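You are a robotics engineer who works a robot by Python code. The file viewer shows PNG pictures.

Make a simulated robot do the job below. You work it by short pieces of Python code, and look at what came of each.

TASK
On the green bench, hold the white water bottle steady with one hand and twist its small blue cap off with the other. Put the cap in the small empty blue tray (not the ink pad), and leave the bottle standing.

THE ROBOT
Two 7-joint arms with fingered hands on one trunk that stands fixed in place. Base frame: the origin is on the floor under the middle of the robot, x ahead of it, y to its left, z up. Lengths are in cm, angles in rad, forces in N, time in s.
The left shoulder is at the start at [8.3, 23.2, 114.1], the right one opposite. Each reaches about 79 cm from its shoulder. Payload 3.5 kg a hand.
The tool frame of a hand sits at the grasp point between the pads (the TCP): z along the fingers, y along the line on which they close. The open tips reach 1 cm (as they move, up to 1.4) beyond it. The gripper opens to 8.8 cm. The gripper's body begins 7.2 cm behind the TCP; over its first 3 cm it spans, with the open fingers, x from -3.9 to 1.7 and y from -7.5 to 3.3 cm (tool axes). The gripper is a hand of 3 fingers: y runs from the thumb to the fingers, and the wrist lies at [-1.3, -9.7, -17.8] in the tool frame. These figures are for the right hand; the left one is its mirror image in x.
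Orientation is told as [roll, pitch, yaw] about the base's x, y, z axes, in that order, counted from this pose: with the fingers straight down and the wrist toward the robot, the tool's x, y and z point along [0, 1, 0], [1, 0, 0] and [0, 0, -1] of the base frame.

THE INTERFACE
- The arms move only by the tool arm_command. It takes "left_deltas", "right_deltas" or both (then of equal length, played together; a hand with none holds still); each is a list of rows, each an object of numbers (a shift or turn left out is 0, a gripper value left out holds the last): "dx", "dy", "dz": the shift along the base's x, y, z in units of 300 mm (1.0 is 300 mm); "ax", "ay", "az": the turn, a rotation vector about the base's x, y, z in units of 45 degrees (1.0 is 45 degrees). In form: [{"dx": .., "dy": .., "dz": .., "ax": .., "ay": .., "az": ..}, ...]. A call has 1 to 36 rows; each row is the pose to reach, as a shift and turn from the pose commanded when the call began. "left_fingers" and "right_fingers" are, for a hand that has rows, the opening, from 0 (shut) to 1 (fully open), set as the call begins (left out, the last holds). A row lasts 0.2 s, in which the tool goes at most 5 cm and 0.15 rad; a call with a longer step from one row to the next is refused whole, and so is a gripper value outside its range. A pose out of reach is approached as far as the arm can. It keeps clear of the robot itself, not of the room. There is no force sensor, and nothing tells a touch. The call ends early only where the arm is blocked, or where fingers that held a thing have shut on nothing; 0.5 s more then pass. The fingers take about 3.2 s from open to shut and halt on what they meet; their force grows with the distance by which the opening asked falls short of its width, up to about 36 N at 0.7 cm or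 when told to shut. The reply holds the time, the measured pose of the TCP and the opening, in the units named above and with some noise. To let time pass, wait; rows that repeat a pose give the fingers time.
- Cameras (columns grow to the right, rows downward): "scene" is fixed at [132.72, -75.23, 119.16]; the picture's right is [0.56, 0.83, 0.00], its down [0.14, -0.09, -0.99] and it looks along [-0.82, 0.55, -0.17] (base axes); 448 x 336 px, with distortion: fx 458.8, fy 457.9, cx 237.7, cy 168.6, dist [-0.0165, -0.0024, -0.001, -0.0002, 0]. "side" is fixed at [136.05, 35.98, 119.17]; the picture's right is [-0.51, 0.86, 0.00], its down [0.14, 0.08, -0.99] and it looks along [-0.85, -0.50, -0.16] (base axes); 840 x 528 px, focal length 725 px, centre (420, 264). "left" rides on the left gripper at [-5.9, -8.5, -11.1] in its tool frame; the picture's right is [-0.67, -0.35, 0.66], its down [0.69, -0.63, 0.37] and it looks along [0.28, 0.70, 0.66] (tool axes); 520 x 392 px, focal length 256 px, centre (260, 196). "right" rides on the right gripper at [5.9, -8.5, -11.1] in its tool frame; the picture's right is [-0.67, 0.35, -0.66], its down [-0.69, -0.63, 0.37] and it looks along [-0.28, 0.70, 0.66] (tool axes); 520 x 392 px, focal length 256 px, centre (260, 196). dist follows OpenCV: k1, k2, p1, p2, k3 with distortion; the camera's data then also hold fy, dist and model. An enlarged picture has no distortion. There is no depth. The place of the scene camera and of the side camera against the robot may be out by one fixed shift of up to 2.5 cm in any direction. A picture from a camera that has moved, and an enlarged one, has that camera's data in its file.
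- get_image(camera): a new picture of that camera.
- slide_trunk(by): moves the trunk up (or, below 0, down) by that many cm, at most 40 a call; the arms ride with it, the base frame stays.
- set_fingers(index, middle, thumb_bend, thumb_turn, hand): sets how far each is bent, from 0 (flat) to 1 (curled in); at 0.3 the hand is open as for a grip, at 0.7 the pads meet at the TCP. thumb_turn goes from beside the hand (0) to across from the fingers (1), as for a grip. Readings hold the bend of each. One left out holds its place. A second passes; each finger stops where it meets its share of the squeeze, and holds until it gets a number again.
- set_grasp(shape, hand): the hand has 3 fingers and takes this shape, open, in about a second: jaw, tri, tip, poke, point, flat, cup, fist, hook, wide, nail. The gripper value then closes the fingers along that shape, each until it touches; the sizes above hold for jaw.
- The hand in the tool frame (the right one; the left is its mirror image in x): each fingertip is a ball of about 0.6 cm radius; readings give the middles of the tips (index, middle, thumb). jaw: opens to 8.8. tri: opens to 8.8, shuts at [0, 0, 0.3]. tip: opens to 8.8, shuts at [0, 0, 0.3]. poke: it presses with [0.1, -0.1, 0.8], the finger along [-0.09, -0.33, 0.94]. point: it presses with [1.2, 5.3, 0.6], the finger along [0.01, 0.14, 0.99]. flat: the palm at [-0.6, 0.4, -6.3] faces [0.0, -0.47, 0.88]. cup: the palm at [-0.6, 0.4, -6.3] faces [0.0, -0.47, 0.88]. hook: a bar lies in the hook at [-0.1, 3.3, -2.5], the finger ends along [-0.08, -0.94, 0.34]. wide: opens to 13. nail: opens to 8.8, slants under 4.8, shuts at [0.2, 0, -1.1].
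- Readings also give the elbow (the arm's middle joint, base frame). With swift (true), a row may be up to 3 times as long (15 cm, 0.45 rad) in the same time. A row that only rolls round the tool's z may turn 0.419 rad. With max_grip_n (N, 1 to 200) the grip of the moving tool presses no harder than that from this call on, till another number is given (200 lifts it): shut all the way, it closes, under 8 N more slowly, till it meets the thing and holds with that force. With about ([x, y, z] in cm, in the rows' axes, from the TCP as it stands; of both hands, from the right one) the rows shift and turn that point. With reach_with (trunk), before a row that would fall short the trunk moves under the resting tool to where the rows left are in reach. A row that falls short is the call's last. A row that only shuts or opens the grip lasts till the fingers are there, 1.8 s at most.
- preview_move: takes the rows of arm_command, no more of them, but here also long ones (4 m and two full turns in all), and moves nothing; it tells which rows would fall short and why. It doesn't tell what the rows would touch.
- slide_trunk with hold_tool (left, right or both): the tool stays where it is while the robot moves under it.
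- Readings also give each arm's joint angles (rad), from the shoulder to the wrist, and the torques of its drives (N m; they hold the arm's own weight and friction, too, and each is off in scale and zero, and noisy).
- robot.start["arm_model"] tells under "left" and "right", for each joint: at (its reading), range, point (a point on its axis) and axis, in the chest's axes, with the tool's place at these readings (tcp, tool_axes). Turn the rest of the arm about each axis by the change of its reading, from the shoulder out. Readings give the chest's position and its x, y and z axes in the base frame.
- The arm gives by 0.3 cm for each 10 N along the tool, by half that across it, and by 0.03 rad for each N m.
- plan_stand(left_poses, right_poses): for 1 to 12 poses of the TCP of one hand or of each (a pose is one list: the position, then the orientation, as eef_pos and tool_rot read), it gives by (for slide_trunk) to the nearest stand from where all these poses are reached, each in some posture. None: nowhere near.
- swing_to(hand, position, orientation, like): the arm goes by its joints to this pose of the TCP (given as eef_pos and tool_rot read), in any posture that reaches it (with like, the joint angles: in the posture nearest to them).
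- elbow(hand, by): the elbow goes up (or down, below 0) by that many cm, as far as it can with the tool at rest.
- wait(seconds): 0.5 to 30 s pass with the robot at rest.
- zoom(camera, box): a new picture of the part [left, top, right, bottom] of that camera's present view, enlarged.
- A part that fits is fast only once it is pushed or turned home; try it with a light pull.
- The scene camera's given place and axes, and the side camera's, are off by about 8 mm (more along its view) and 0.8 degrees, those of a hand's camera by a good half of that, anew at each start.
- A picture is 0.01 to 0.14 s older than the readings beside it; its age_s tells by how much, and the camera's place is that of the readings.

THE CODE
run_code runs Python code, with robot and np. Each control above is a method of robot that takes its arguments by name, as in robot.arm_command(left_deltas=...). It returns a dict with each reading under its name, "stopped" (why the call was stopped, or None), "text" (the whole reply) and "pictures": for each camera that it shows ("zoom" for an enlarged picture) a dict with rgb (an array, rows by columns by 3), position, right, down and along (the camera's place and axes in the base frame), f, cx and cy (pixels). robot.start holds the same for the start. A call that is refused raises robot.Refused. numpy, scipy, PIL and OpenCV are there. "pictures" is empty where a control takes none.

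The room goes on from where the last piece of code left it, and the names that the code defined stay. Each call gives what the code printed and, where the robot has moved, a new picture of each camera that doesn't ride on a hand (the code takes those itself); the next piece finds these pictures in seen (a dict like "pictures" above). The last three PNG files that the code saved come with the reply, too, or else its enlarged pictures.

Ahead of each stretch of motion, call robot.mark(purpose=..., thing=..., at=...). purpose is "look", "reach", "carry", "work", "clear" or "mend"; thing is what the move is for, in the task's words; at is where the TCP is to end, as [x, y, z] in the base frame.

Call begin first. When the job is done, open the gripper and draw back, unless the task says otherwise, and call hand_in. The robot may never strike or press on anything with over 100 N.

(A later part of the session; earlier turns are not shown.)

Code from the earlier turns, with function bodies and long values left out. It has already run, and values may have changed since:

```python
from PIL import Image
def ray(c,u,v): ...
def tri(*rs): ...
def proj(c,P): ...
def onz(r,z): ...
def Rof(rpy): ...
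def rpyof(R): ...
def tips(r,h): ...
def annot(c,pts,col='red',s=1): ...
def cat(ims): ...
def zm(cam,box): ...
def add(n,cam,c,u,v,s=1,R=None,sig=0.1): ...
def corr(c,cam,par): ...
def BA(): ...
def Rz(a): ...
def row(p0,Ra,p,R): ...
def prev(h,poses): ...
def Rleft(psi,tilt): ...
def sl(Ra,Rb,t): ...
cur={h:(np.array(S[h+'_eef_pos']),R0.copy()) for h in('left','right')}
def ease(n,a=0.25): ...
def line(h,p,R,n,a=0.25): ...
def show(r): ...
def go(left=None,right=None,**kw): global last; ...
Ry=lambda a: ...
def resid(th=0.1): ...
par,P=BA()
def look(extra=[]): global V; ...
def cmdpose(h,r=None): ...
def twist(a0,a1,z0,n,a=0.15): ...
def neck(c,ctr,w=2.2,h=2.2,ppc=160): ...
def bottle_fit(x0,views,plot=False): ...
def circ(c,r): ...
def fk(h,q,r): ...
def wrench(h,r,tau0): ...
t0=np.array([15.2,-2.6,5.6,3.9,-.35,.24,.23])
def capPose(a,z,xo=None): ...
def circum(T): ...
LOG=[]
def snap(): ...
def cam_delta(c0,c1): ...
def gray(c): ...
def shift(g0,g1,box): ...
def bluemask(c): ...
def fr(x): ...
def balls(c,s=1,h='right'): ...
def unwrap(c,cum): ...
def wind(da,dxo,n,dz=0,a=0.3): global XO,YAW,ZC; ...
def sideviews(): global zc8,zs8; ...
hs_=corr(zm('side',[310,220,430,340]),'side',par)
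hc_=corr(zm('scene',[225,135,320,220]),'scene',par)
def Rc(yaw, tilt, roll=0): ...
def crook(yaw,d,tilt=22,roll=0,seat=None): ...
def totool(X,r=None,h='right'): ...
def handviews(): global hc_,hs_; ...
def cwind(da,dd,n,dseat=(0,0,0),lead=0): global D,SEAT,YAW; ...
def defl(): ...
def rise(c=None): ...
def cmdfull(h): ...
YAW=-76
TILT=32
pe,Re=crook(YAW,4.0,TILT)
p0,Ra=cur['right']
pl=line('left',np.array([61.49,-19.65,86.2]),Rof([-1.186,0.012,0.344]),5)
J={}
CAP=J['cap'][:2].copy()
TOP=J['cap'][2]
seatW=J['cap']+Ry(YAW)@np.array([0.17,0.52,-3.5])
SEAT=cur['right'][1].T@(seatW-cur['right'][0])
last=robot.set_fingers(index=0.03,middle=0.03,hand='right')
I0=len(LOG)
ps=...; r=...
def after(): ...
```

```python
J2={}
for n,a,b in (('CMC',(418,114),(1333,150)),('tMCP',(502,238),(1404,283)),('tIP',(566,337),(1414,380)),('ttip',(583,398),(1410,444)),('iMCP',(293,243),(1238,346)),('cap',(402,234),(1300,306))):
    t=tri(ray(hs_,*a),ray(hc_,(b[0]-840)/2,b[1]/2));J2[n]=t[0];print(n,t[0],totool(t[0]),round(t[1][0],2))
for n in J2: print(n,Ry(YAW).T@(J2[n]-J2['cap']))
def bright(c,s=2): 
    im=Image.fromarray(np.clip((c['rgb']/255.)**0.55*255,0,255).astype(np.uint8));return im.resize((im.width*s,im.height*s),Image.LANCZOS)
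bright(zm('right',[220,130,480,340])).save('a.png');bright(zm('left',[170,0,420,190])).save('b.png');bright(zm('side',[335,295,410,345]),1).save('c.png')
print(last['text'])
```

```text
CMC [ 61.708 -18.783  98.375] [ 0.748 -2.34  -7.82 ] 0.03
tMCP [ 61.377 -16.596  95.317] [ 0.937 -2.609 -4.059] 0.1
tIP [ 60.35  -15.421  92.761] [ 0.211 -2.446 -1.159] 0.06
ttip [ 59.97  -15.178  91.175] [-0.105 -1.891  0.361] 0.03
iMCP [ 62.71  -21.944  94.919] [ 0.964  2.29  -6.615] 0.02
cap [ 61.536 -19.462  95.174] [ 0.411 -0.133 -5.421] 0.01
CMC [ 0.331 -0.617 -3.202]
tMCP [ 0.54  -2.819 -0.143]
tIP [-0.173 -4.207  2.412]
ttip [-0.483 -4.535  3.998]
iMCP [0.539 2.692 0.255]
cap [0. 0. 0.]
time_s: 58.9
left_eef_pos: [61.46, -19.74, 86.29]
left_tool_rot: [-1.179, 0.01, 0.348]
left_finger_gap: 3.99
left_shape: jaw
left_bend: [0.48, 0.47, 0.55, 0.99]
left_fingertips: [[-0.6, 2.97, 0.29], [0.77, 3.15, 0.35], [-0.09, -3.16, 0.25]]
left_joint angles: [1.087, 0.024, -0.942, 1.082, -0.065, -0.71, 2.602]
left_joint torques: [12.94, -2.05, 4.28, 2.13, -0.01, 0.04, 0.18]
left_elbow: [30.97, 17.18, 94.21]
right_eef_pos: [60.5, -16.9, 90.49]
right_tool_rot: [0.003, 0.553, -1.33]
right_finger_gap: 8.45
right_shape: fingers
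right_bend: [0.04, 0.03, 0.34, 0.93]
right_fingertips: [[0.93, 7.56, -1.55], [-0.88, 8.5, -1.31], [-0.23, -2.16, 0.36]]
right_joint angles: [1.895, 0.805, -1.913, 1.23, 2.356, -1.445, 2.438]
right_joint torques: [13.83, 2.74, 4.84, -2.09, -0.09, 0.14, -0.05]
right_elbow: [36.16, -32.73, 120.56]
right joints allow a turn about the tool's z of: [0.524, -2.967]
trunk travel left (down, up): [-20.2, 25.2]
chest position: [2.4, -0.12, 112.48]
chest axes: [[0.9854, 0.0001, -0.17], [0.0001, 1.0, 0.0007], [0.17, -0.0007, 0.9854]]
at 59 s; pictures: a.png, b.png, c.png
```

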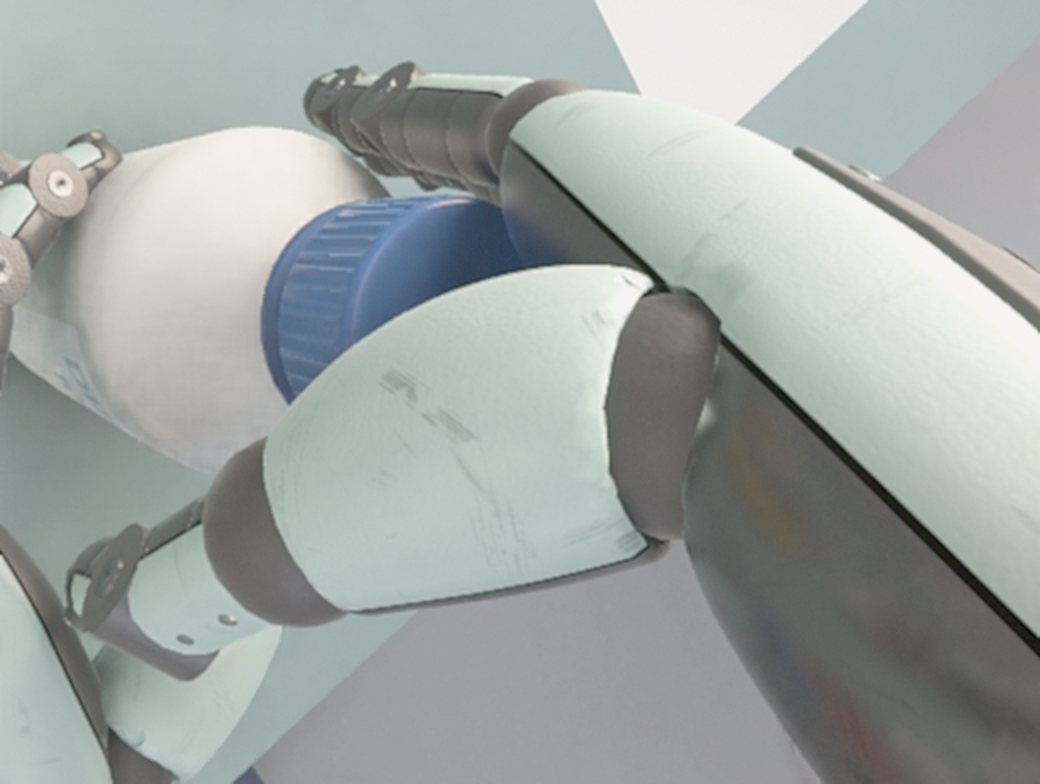

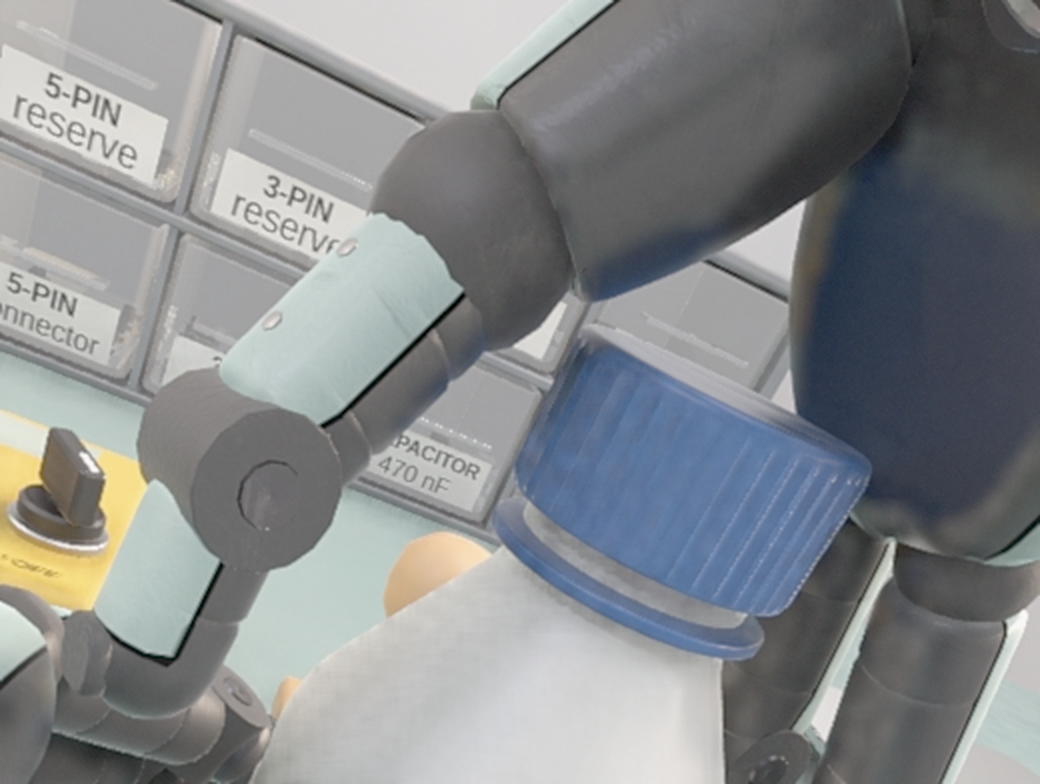

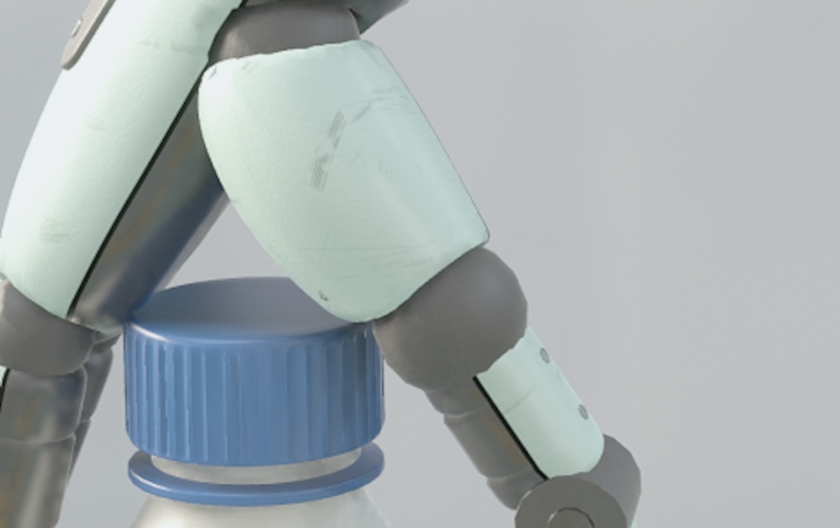

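```python
robot.mark(purpose='mend',thing='small blue cap',at=[float(x) for x in cur['right'][0]])
last=robot.set_fingers(index=0.03,middle=0.03,thumb_bend=0.72,thumb_turn=1.0,hand='right');show(last)
after()
```

```text
t 60.1 stopped None chest [2.38, -0.1, 112.48]
left [61.49, -19.75, 86.29] [-1.179, 0.011, 0.346] cmd [ 61.49 -19.65  86.2 ] [-1.186  0.012  0.344] gap 3.99 
   tips [[-0.6, 2.97, 0.29], [0.88, 3.21, 0.39], [-0.09, -3.16, 0.25]] bend [0.48, 0.47, 0.55, 0.99] 
   q [1.091, 0.023, -0.942, 1.079, -0.063, -0.707, 2.601] tau [12.34, -1.17, 4.2, 2.4, 0.06, -0.06, 0.11] elbow [30.86, 17.24, 94.27]
right [60.48, -16.78, 90.49] [0.005, 0.549, -1.329] cmd [ 60.522 -16.783  90.29 ] [ 0.     0.559 -1.326] gap 7.84 
   tips [[0.94, 7.74, -1.55], [-0.88, 8.5, -1.31], [0.56, -1.37, 0.34]] bend [0.03, 0.03, 0.83, 1.0] 
   q [1.897, 0.805, -1.915, 1.232, 2.353, -1.445, 2.442] tau [12.23, 4.38, 4.19, -2.15, -0.33, 0.15, -0.03] elbow [36.26, -32.39, 120.77]
circ (array([-1.983,  3.299]), np.float64(5.316699834581814))
wL [ 2.329 -3.465  4.024  0.096 -0.067  0.278] wR [ 0.988  3.18   8.177 -0.777  0.565  0.033]
neck [0.394 0.614 0.89 ] 0.4959555769648946 [ 6. -8.] 0.99831456
(array([-0.028,  0.015, -0.038]), array([-1.164, -2.203, -1.732]))
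(array([-0.273, -0.214, -0.173]), array([-0.042,  0.003,  0.2  ]))
at 60 s; pictures: scene, side, a.png, c.png, b.png
```

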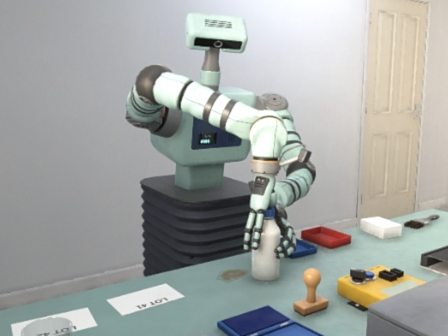

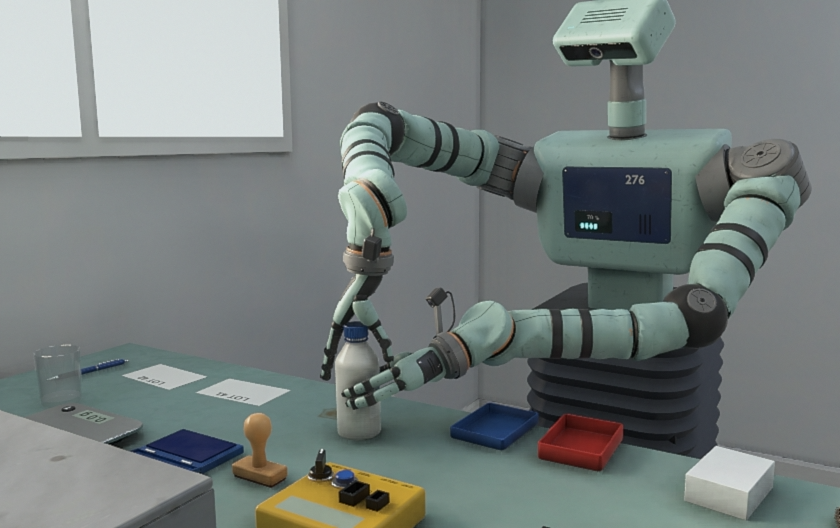

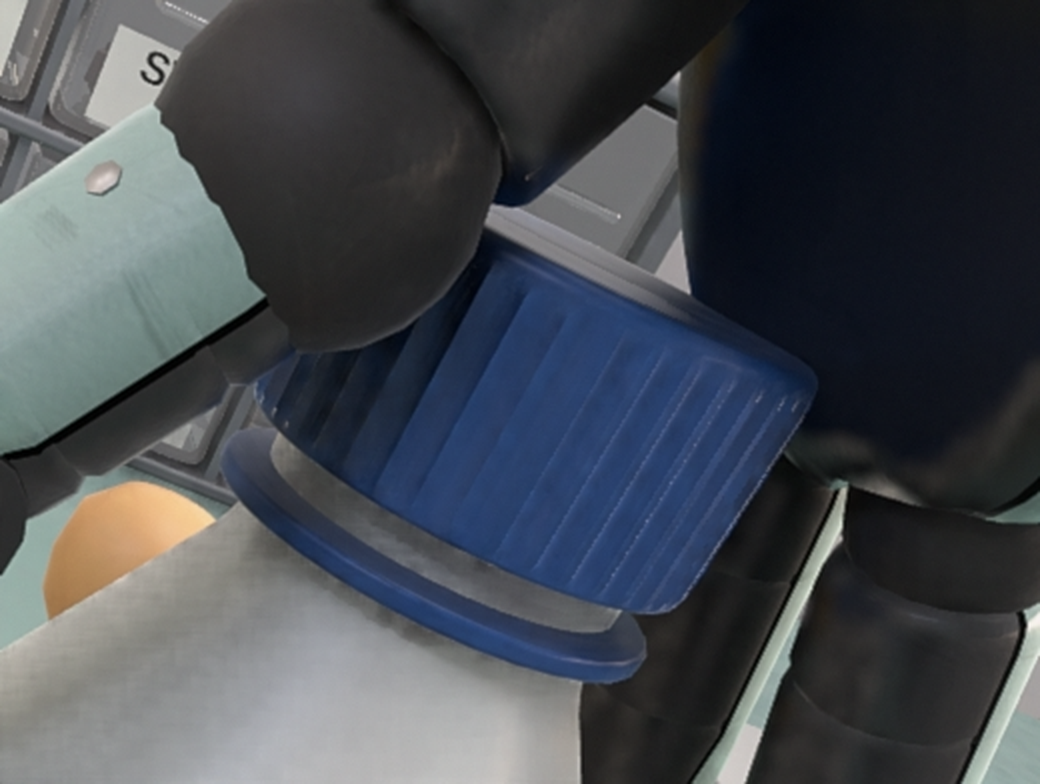

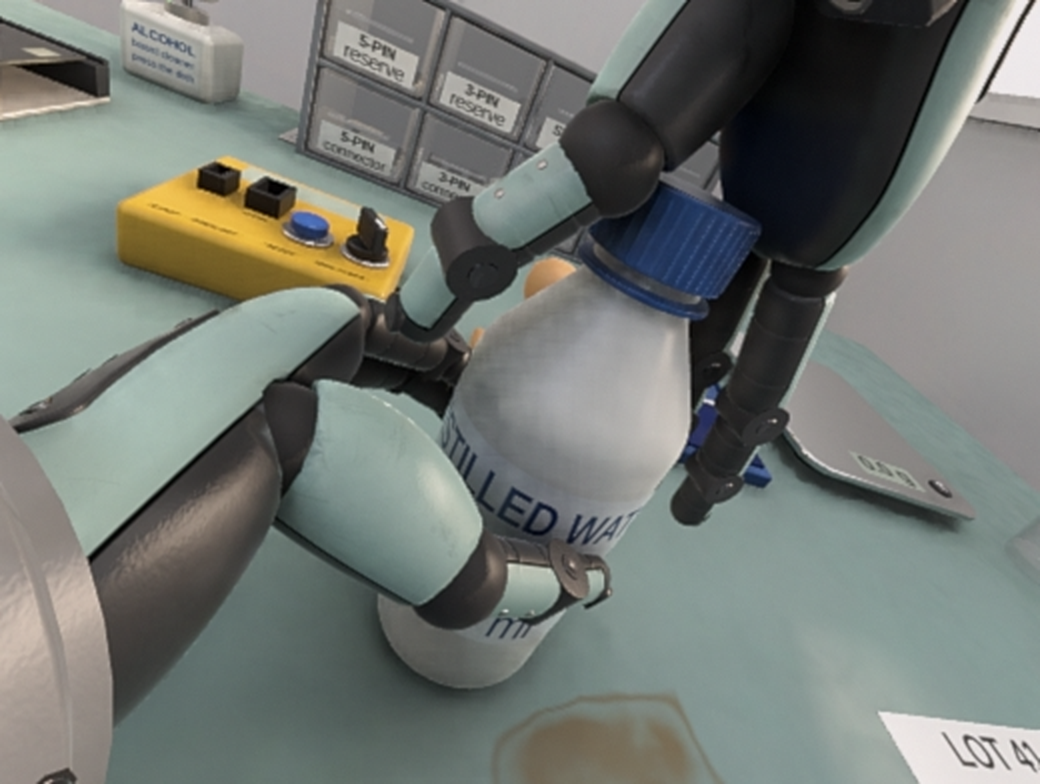

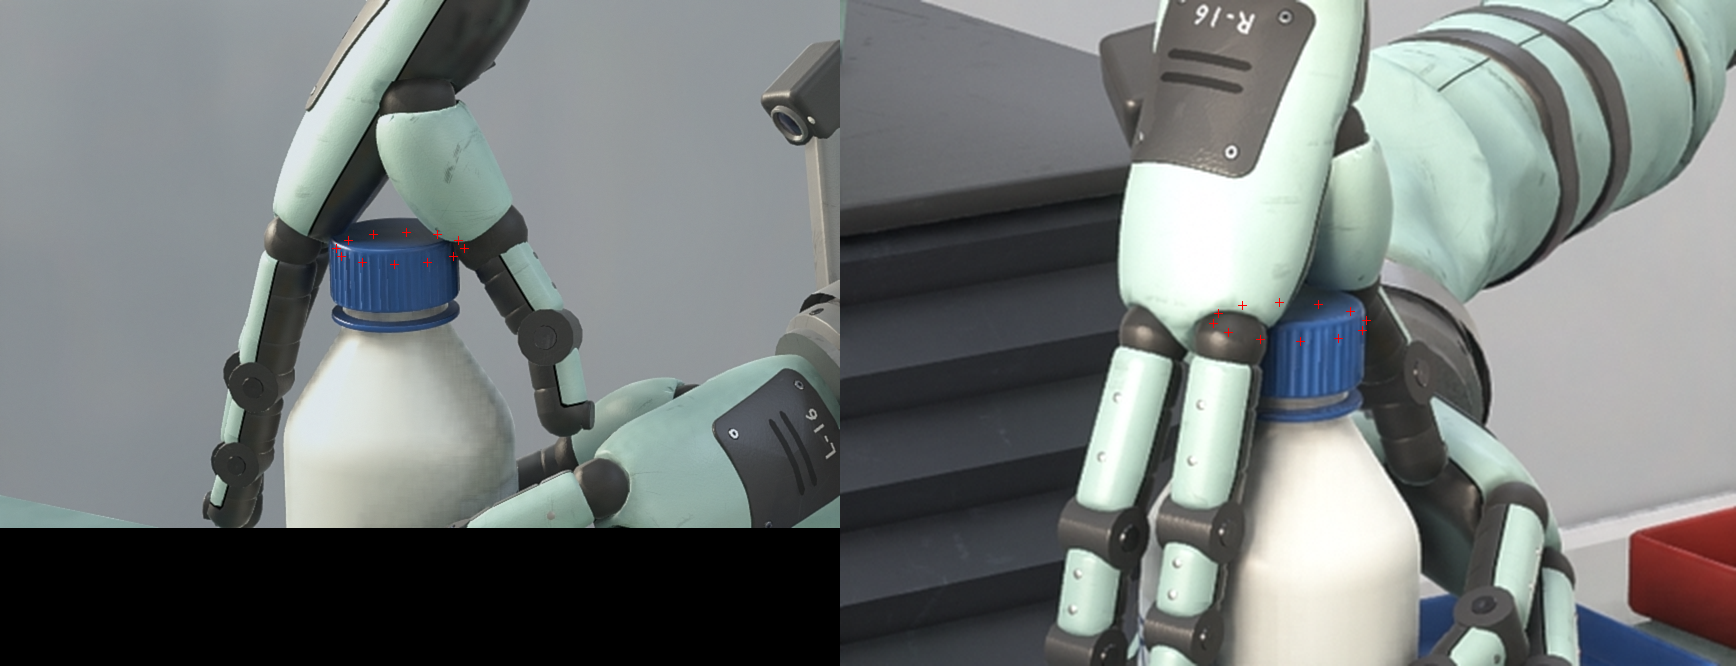

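```python
zl=LOG[-1][1]
m=tri(ray(hs_,490,233),ray(zl,330/2,177/2));c=tri(ray(hs_,394,234),ray(hc_,(1290-840)/2,306/2));print(m,c)
print(Ry(YAW).T@(m[0]-c[0]),totool(m[0]),totool(c[0]))
bright(zm('right',[220,130,480,340])).save('a.png');bright(zm('left',[170,0,420,190])).save('b.png')
```

```text
(array([ 60.306, -17.469,  95.117]), [0.07706574686558926, 0.0770657468655857]) (array([ 61.587, -19.506,  95.185]), [0.004994488712587488, 0.0049944887126233085])
[-0.75  -2.286  0.068] [-0.312 -1.879 -4.276] [ 0.45   0.034 -5.522]
at 60 s; pictures: a.png, b.png
```

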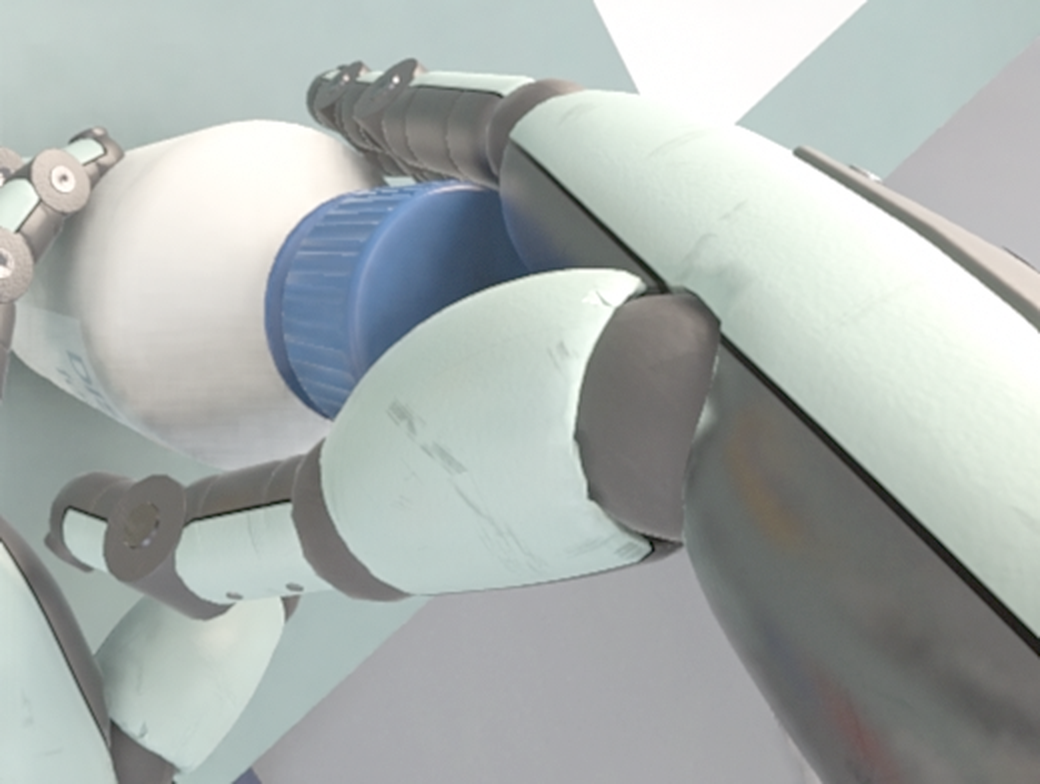

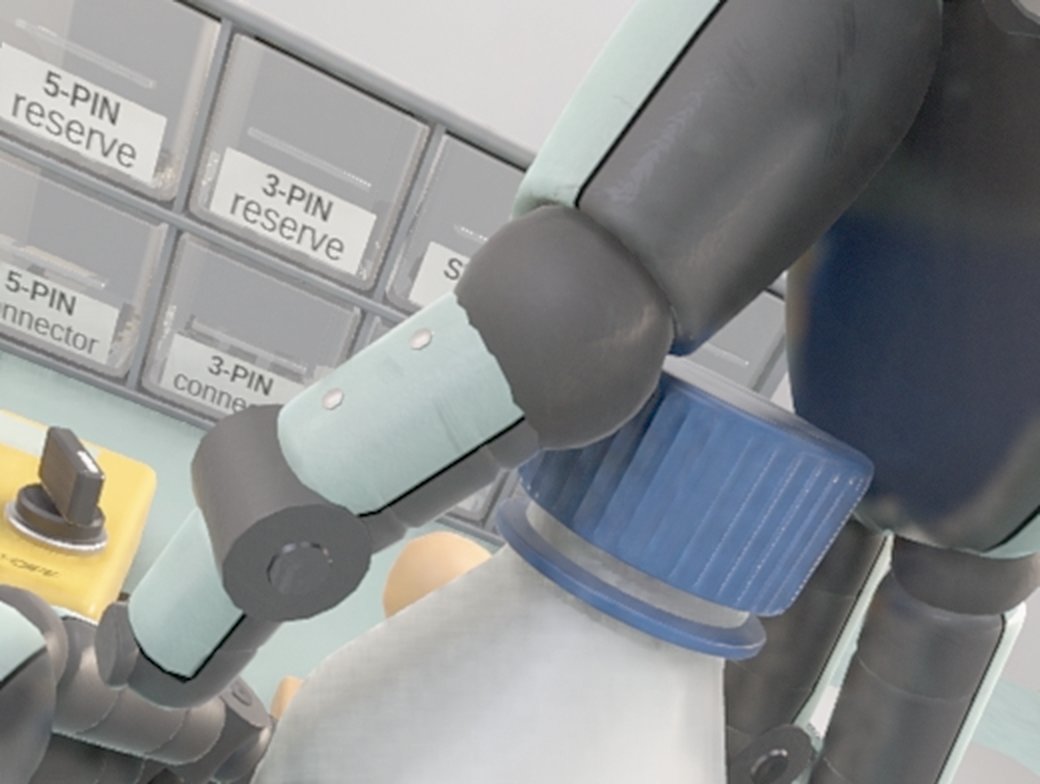

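```python
robot.mark(purpose='mend',thing='small blue cap',at=[float(x) for x in crook(YAW,0.9,TILT)[0]])
r=go(right=[crook(YAW,d,TILT) for d in (-0.3,0.2,0.7,0.9)]);D=0.9
tr0=np.array(last['right_joint torques'])
after()
```

```text
t 61.4 stopped None chest [2.42, -0.07, 112.48]
left [61.51, -19.73, 86.29] [-1.179, 0.011, 0.348] cmd [ 61.49 -19.65  86.2 ] [-1.186  0.012  0.344] gap 3.99 
   tips [[-0.6, 2.97, 0.29], [0.81, 3.16, 0.27], [-0.09, -3.16, 0.25]] bend [0.48, 0.47, 0.55, 0.99] 
   q [1.087, 0.024, -0.942, 1.086, -0.061, -0.714, 2.601] tau [12.49, -1.91, 4.07, 2.54, -0.09, 0.02, 0.16] elbow [30.92, 17.28, 94.28]
right [60.53, -16.87, 91.75] [0.0, 0.56, -1.333] cmd [ 60.522 -16.783  91.79 ] [ 0.     0.559 -1.326] gap 7.61 
   tips [[0.94, 7.74, -1.55], [-0.88, 8.5, -1.31], [0.31, -1.11, 0.32]] bend [0.03, 0.03, 0.85, 1.0] 
   q [1.916, 0.82, -1.908, 1.237, 2.381, -1.473, 2.443] tau [15.88, 4.32, 6.79, -2.9, -0.21, -0.03, -0.08] elbow [36.3, -32.43, 121.37]
circ (array([-1.901,  3.495]), np.float64(5.10830780480935))
wL [ 1.705 -1.212  5.025  0.304  0.325 -0.029] wR [0. 0. 0. 0. 0. 0.]
neck [0.394 0.615 0.893] 0.4989999950924928 [ 3. -9.] 0.9981121
(array([-0.013,  0.001,  0.011]), array([-0.028, -0.015, -0.181]))
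(array([ 0.048,  0.012, -0.218]), array([ 0.008, -0.087, -0.04 ]))
at 61 s; pictures: scene, side, a.png, c.png, b.png
```

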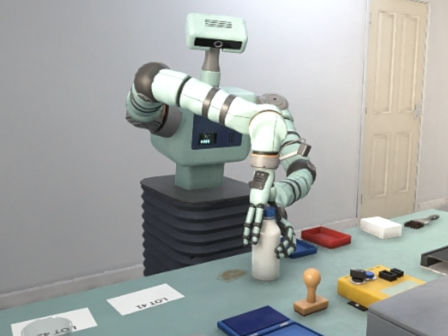

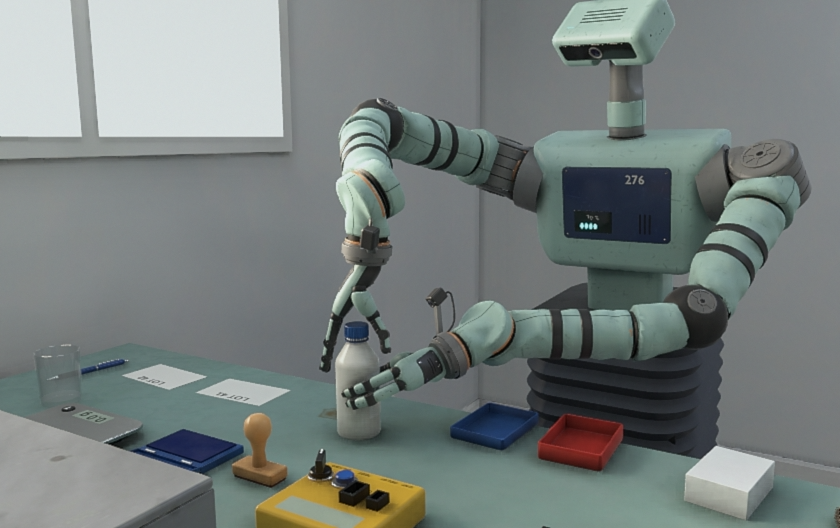

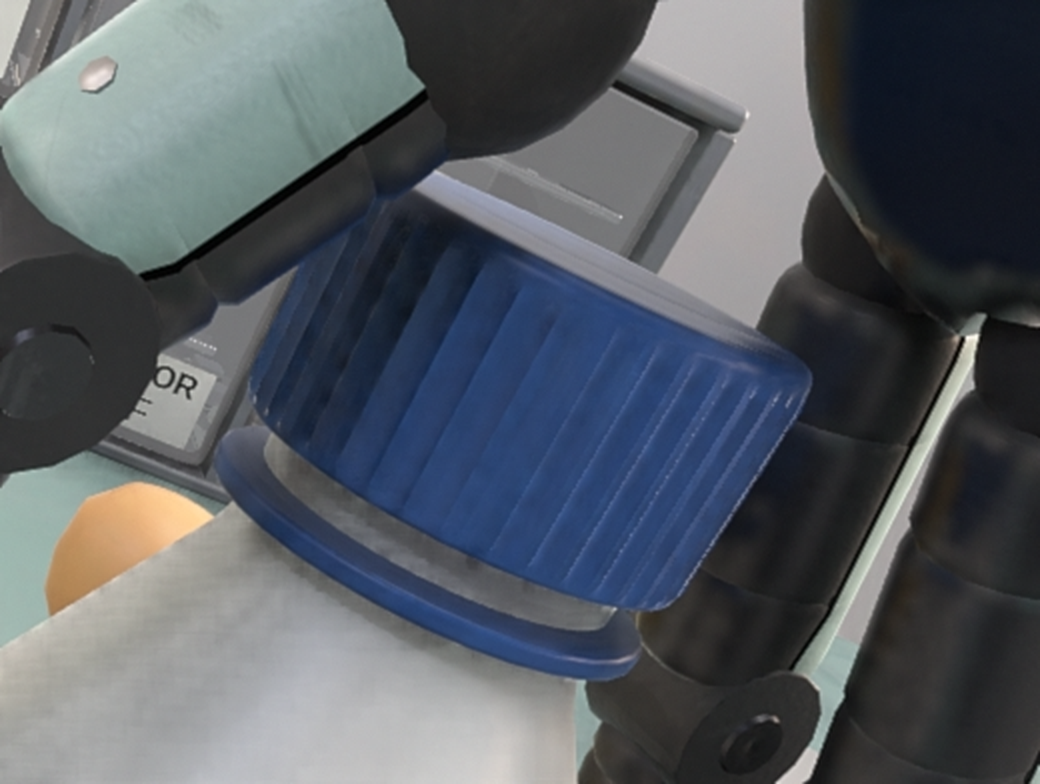

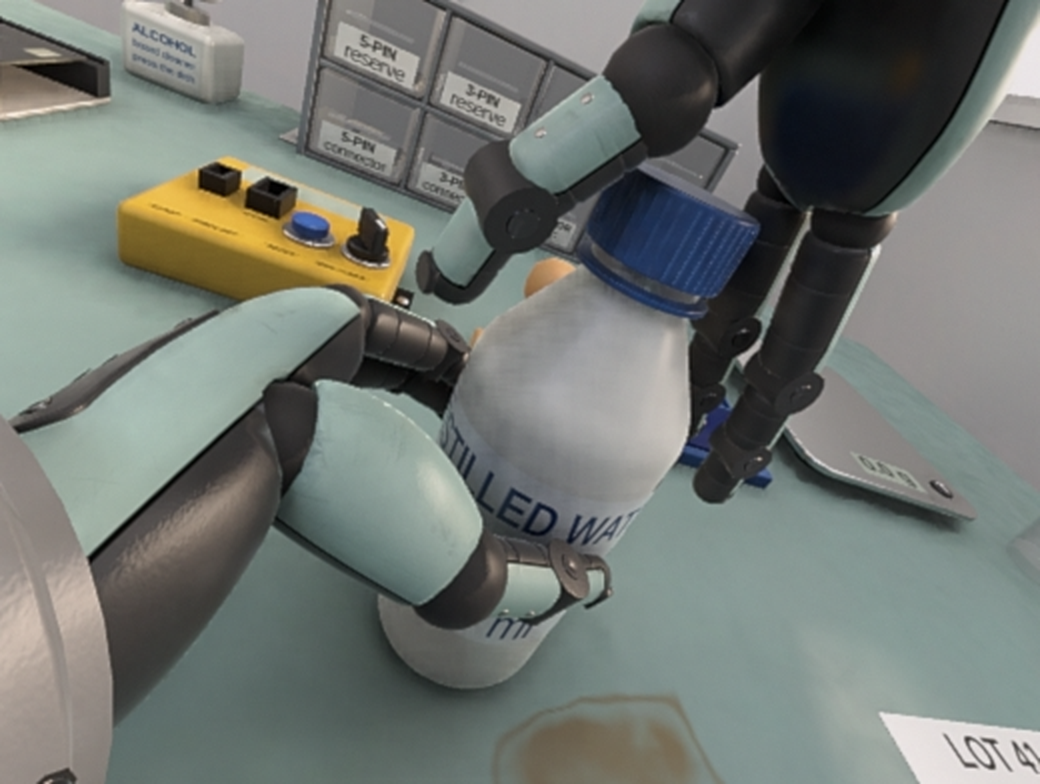

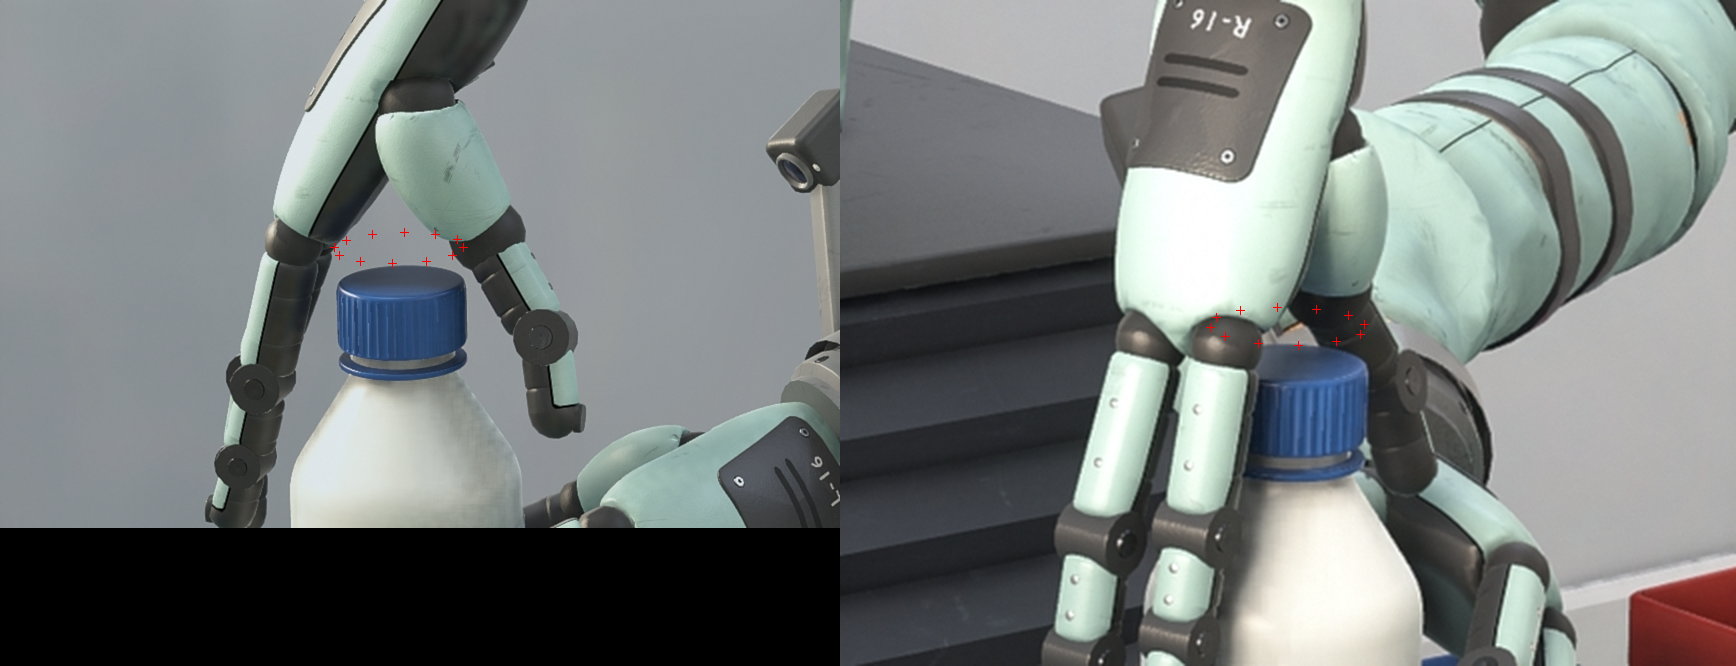

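```python
import inspect
handviews()
fr=robot.get_image(camera='right')['pictures']['right']
Image.fromarray(fr['rgb']).resize((1040,784),Image.LANCZOS).save('d.png')
cat([Image.open('a.png'),Image.open('b.png')]).save('e.png')
Image.open('c.png').save('c.png')
print(robot.start['text'][:3000])
```

```text
time_s: 0.0
left_eef_pos: [56.97, 4.23, 111.51]
left_tool_rot: [0.002, 0.002, 0.001]
left_finger_gap: 8.76
left_shape: jaw
left_bend: [0.3, 0.3, 0.3, 0.97]
left_fingertips: [[-0.49, 4.91, 0.19], [0.91, 4.97, 0.33], [-0.03, -4.97, 0.17]]
left_joint angles: [1.97, 0.808, -1.246, 1.593, 1.866, -1.812, 1.794]
left_joint torques: [16.64, 2.18, 8.44, -0.76, -0.4, 0.17, 0.29]
left_elbow: [35.57, 31.3, 124.32]
right_eef_pos: [40.87, -38.49, 108.92]
right_tool_rot: [0.001, 0.001, 0.0]
right_finger_gap: 8.76
right_shape: jaw
right_bend: [0.3, 0.3, 0.3, 0.97]
right_fingertips: [[0.57, 4.87, 0.2], [-0.89, 5.07, 0.3], [0.0, -5.01, 0.06]]
right_joint angles: [0.096, 1.599, 0.627, 2.159, 2.075, -1.796, 1.189]
right_joint torques: [5.01, 10.96, 7.63, -1.88, -0.36, 0.15, -0.09]
right_elbow: [9.62, -53.84, 113.97]
trunk travel left (down, up): [-20.2, 25.2]
chest position: [2.31, -0.17, 112.37]
chest axes: [[0.9852, 0.0, -0.1712], [0.0002, 1.0, 0.0013], [0.1712, -0.0013, 0.9852]]
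at 61 s; pictures: d.png, e.png, c.png
```

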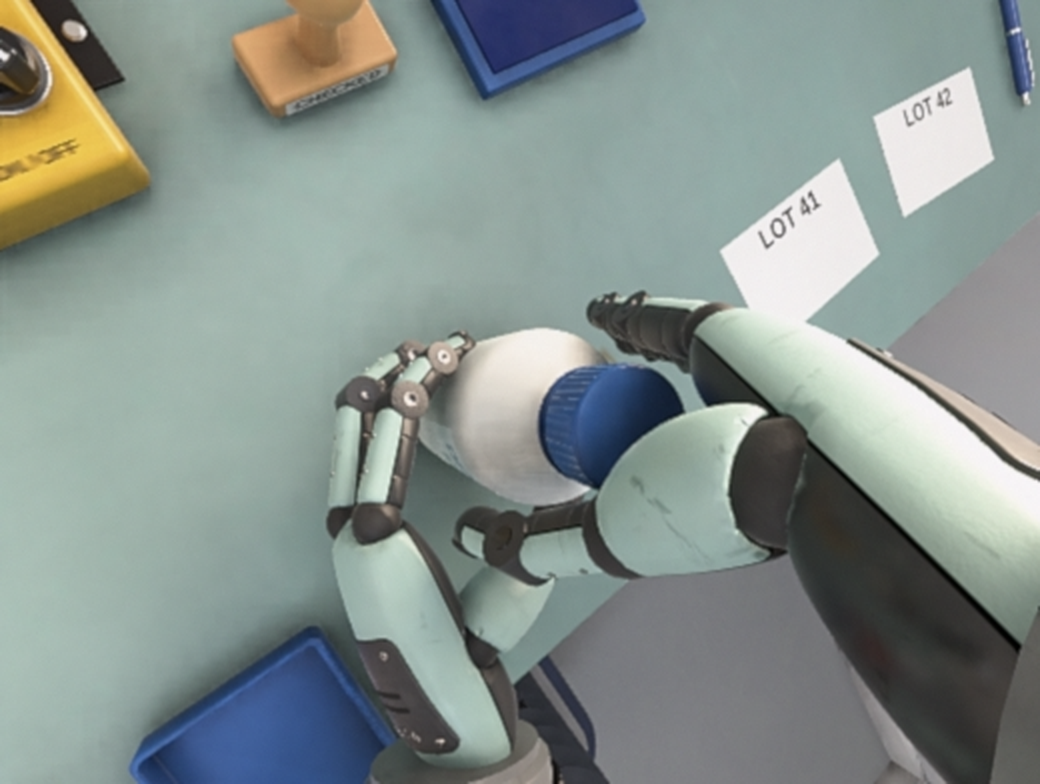

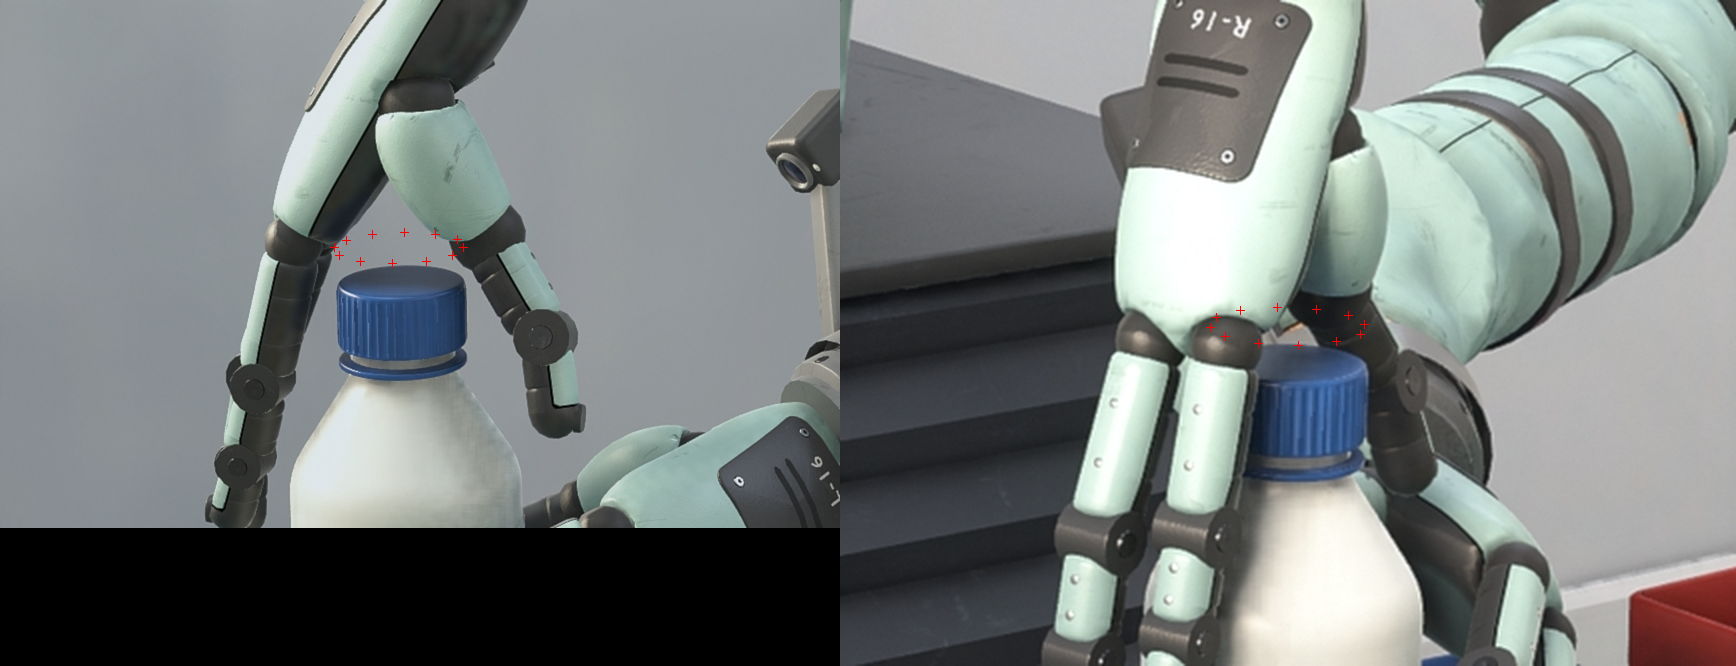

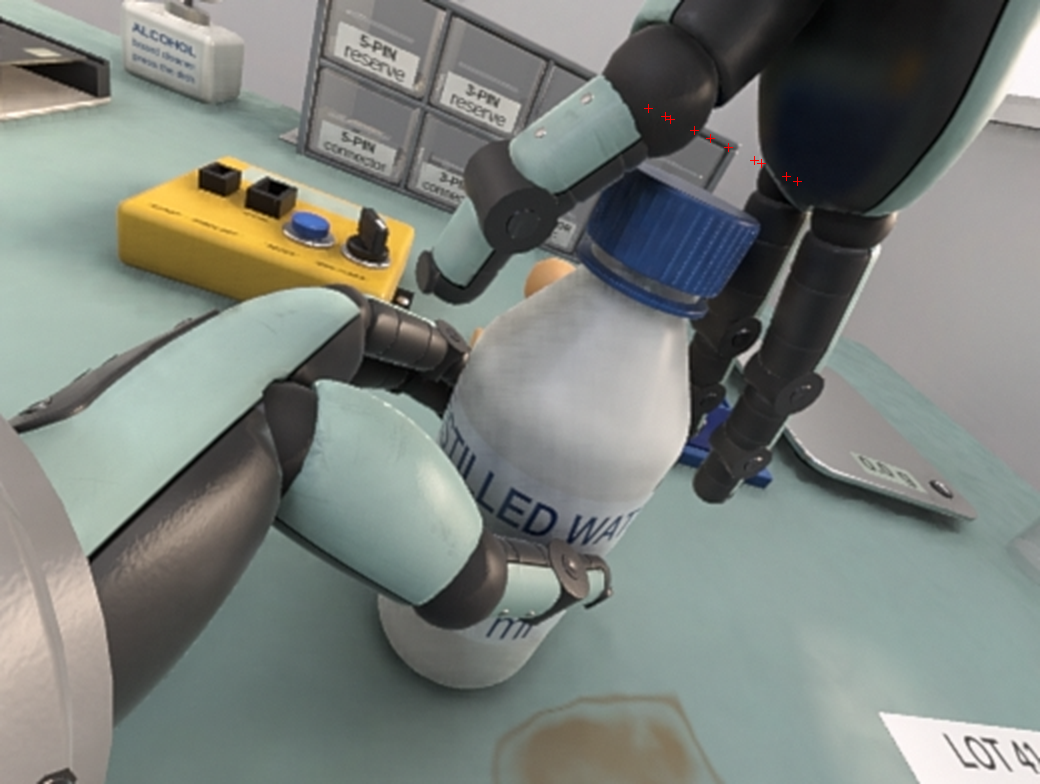

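```python
np.set_printoptions(precision=2,suppress=True,linewidth=200)
for i,L in enumerate(LOG):
    r=L[0]
    print(i,r['time_s'],r['right_eef_pos'],np.degrees(r['right_tool_rot']).round(1),r['right_finger_gap'],r['right_bend'],r['right_fingertips'])
    print('      wR',wrench('right',r,tr0)[0],'wL',wrench('left',r,t0)[0])
print(I0)
```

```text
0 24.8 [61.49, -19.44, 94.53] [  0.2   0.2 -88.2] 1.82 [0.6, 0.61, 0.59, 1.0] [[0.53, 1.62, 0.33], [-0.97, 1.59, 0.28], [-0.07, -1.92, 0.19]]
      wR [-1.49  1.85 -1.46 -0.36 -0.35  0.1 ] wL [ 2.26 -0.2   6.02  0.3   0.24 -0.14]
1 25.7 [61.49, -19.41, 94.55] [ -0.1   0.1 -80.8] 1.8 [0.6, 0.62, 0.58, 0.99] [[0.34, 1.68, 0.35], [-0.97, 1.48, 0.31], [0.32, -1.95, 0.2]]
      wR [-0.16  1.96 -2.36 -0.36  0.04 -0.14] wL [ 1.6   2.77  6.86  0.17  0.1  -0.23]
2 26.8 [61.2, -19.44, 94.48] [ -0.1  -0.1 -72.8] 1.75 [0.59, 0.63, 0.58, 0.97] [[0.55, 1.74, 0.4], [-0.92, 1.42, 0.31], [0.64, -1.81, 0.2]]
      wR [-1.85  0.82 -1.05 -0.06 -0.51 -0.09] wL [ 0.06  2.96  6.45  0.19  0.12 -0.11]
3 28.1 [61.01, -19.64, 94.5] [ -0.1  -0.2 -63.1] 1.74 [0.59, 0.64, 0.58, 0.97] [[0.45, 1.67, 0.44], [-1.01, 1.27, 0.26], [0.83, -1.8, 0.24]]
      wR [ 0.16 -0.93 -0.3   0.28 -0.39 -0.42] wL [ 0.55 -0.22  3.94  0.19 -0.02  0.15]
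4 29.4 [60.99, -19.66, 94.51] [  0.   -0.1 -55.6] 1.74 [0.59, 0.65, 0.58, 0.99] [[0.46, 1.74, 0.36], [-0.97, 1.24, 0.31], [0.55, -1.8, 0.22]]
      wR [-1.3  -0.56  0.01  0.19 -0.13 -0.74] wL [ 4.42 -2.3   5.07  0.24  0.1   0.34]
5 30.3 [60.99, -19.66, 94.51] [  0.   -0.1 -55.6] 1.74 [0.59, 0.65, 0.58, 0.99] [[0.46, 1.74, 0.36], [-0.97, 1.24, 0.31], [0.55, -1.8, 0.22]]
      wR [-0.37 -0.55 -0.22  0.13  0.11 -0.84] wL [ 3.3  -0.83  5.16  0.18  0.07  0.32]
6 31.6 [61.02, -19.79, 94.86] [  0.1  -0.2 -54.5] 1.4 [0.61, 0.72, 0.33, 1.0] [[0.59, 1.12, 0.64], [-0.95, -0.12, 0.18], [-1.16, -1.15, 0.43]]
      wR [-5.08 -8.53  5.88  0.92 -0.41  0.58] wL [ 3.83  5.67  8.73 -0.14  0.32 -0.13]
7 35.1 [61.97, -19.36, 96.54] [ -0.2   0.2 -88.4] 5.17 [0.47, 0.47, 0.46, 1.0] [[0.41, 3.16, 0.33], [-0.99, 3.09, 0.32], [0.0, -3.18, 0.38]]
      wR [-1.05  4.92 -0.35 -0.68 -0.02 -0.16] wL [ 5.46 -4.11  4.09  0.04  0.06  0.06]
8 39.0 [61.9, -19.49, 94.63] [ -0.2   0.2 -88.5] 1.93 [0.62, 0.59, 0.58, 1.0] [[0.57, 1.53, 0.29], [-0.93, 1.8, 0.19], [0.22, -1.72, 0.27]]
      wR [-2.16  1.94 -1.25 -0.41 -0.65  0.23] wL [-2.04  1.5   5.08  0.28  0.1   0.03]
9 40.8 [61.42, -19.43, 94.52] [ -0.1  -0.1 -66.8] 1.92 [0.63, 0.62, 0.59, 0.96] [[0.44, 1.51, 0.29], [-1.0, 1.62, 0.27], [0.87, -1.64, 0.04]]
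      wR [-1.63 -2.35  1.    0.51 -1.09  0.22] wL [-4.63  3.42  5.12  0.31  0.13 -0.12]
10 42.5 [61.49, -19.53, 95.53] [ -0.3   0.2 -88.2] 4.22 [0.51, 0.51, 0.51, 1.0] [[0.47, 2.66, 0.24], [-0.97, 2.72, 0.33], [0.08, -2.67, 0.29]]
      wR [-0.07  3.63 -0.2  -0.41  0.04 -0.11] wL [-0.97  2.98  5.67  0.22  0.13 -0.17]
11 44.6 [61.7, -19.53, 95.77] [  0.4  -0.5 -88.3] 1.78 [0.66, 0.61, 0.61, 1.0] [[0.76, 1.31, 0.16], [-1.0, 1.62, 0.17], [-0.15, -1.24, 0.11]]
      wR [ 0.01  1.47 14.84 -0.6  -0.93  0.3 ] wL [-3.77  3.48  4.77  0.22  0.03 -0.24]
12 47.3 [60.94, -17.96, 98.8] [ -0.1  22.3 -88.1] 9.26 [0.12, 0.13, 0.36, 1.0] [[0.72, 6.9, -0.77], [-0.89, 7.38, -0.39], [-0.04, -3.78, 0.3]]
      wR [-3.36 -0.49  0.04  0.21 -0.58  0.04] wL [-1.32  1.31  4.48  0.12  0.05  0.06]
13 49.5 [61.1, -18.04, 89.56] [  0.2  22.2 -88.1] 9.34 [0.12, 0.13, 0.33, 1.0] [[0.72, 6.9, -0.77], [-0.89, 7.38, -0.39], [-0.02, -3.8, 0.29]]
      wR [-4.91  0.07 18.73  0.12 -0.81  0.02] wL [ 1.63 -0.31  2.38  0.09  0.12 -0.15]
14 51.3 [61.16, -18.01, 89.43] [  0.9  21.9 -83.3] 9.6 [0.12, 0.13, 0.33, 1.0] [[0.72, 6.9, -0.77], [-0.89, 7.38, -0.39], [0.06, -4.15, 0.23]]
      wR [-5.03  4.99 52.7  -0.54 -1.25 -0.08] wL [ 2.38 -0.39  1.82  0.14  0.21 -0.09]
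15 52.3 [60.91, -18.02, 89.48] [  0.7  21.9 -76.4] 9.7 [0.12, 0.13, 0.33, 1.0] [[0.72, 6.9, -0.77], [-0.89, 7.38, -0.39], [0.32, -4.18, 0.19]]
      wR [ 2.53  9.   53.87 -1.22 -0.37 -0.49] wL [ 2.34 -2.81 -1.23  0.04 -0.13 -0.15]
16 53.2 [61.18, -18.13, 89.63] [  0.6  21.7 -76.4] 9.42 [0.12, 0.13, 0.33, 1.0] [[0.72, 6.9, -0.77], [-0.89, 7.38, -0.39], [-0.04, -3.89, 0.15]]
      wR [ 0.23  5.96  9.52 -0.78  0.16 -0.11] wL [-2.05  1.79  3.43  0.32  0.14 -0.21]
17 57.1 [60.83, -17.39, 94.46] [  0.   32.1 -76.3] 6.63 [0.04, 0.03, 0.81, 0.86] [[0.93, 7.56, -1.55], [-0.88, 8.5, -1.31], [0.09, -0.44, 0.12]]
      wR [ 0.7  -0.75 -0.15  0.14  0.16 -0.01] wL [-0.02 -0.42  5.64  0.29  0.3   0.03]
18 58.9 [60.5, -16.9, 90.49] [  0.2  31.7 -76.2] 8.45 [0.04, 0.03, 0.34, 0.93] [[0.93, 7.56, -1.55], [-0.88, 8.5, -1.31], [-0.23, -2.16, 0.36]]
      wR [-0.63 -0.92  6.18 -0.06 -0.02  0.03] wL [-1.9   1.65  5.72  0.21  0.12  0.04]
19 60.1 [60.48, -16.78, 90.49] [  0.3  31.5 -76.1] 7.84 [0.03, 0.03, 0.83, 1.0] [[0.94, 7.74, -1.55], [-0.88, 8.5, -1.31], [0.56, -1.37, 0.34]]
      wR [ 1.7   2.45  7.97 -0.64  0.73  0.02] wL [ 2.33 -3.47  4.02  0.1  -0.07  0.28]
20 61.4 [60.53, -16.87, 91.75] [  0.   32.1 -76.4] 7.61 [0.03, 0.03, 0.85, 1.0] [[0.94, 7.74, -1.55], [-0.88, 8.5, -1.31], [0.31, -1.11, 0.32]]
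      wR [0. 0. 0. 0. 0. 0.] wL [ 1.7  -1.21  5.02  0.3   0.32 -0.03]
18
at 61 s; pictures: none, as the robot has not moved
```

```python
fl=corr(robot.get_image(camera='left')['pictures']['left'],'left',par)
fr=corr(robot.get_image(camera='right')['pictures']['right'],'right',par)
X=tri([(hs_,(490,238)),(hc_,(250,162)),(fl,(330,46))]) if False else None
```

```text
at 61 s; pictures: none, as the robot has not moved
```

```python
X,e=tri(ray(hs_,490,238),ray(hc_,250,162),ray(fl,330,46));print('MCP',X,e,totool(X))
X,e=tri(ray(hs_,549,335),ray(hc_,(1390-840)/2,386/2),ray(fl,255,98));print('IP',X,e,totool(X))
X,e=tri(ray(hs_,552,415),ray(hc_,(1410-840)/2,468/2),ray(fl,230,137));print('tip',X,e,totool(X))
print(totool(np.r_[CAP,TOP]))
```

```text
MCP [ 60.62 -17.6   96.09] [0.2704481729071735, 0.47339015524012357, 0.25410862767464115] [-0.08 -1.69 -4.06]
IP [ 60.35 -15.92  93.96] [0.059226122848340855, 0.07590210064655026, 0.09770440560058145] [ 0.05 -1.99 -1.35]
tip [ 60.68 -15.59  92.11] [0.017733446259860862, 0.1030491606700335, 0.09630354256316798] [ 0.45 -1.21  0.34]
[ 0.38  0.49 -4.35]
at 61 s; pictures: none, as the robot has not moved
```

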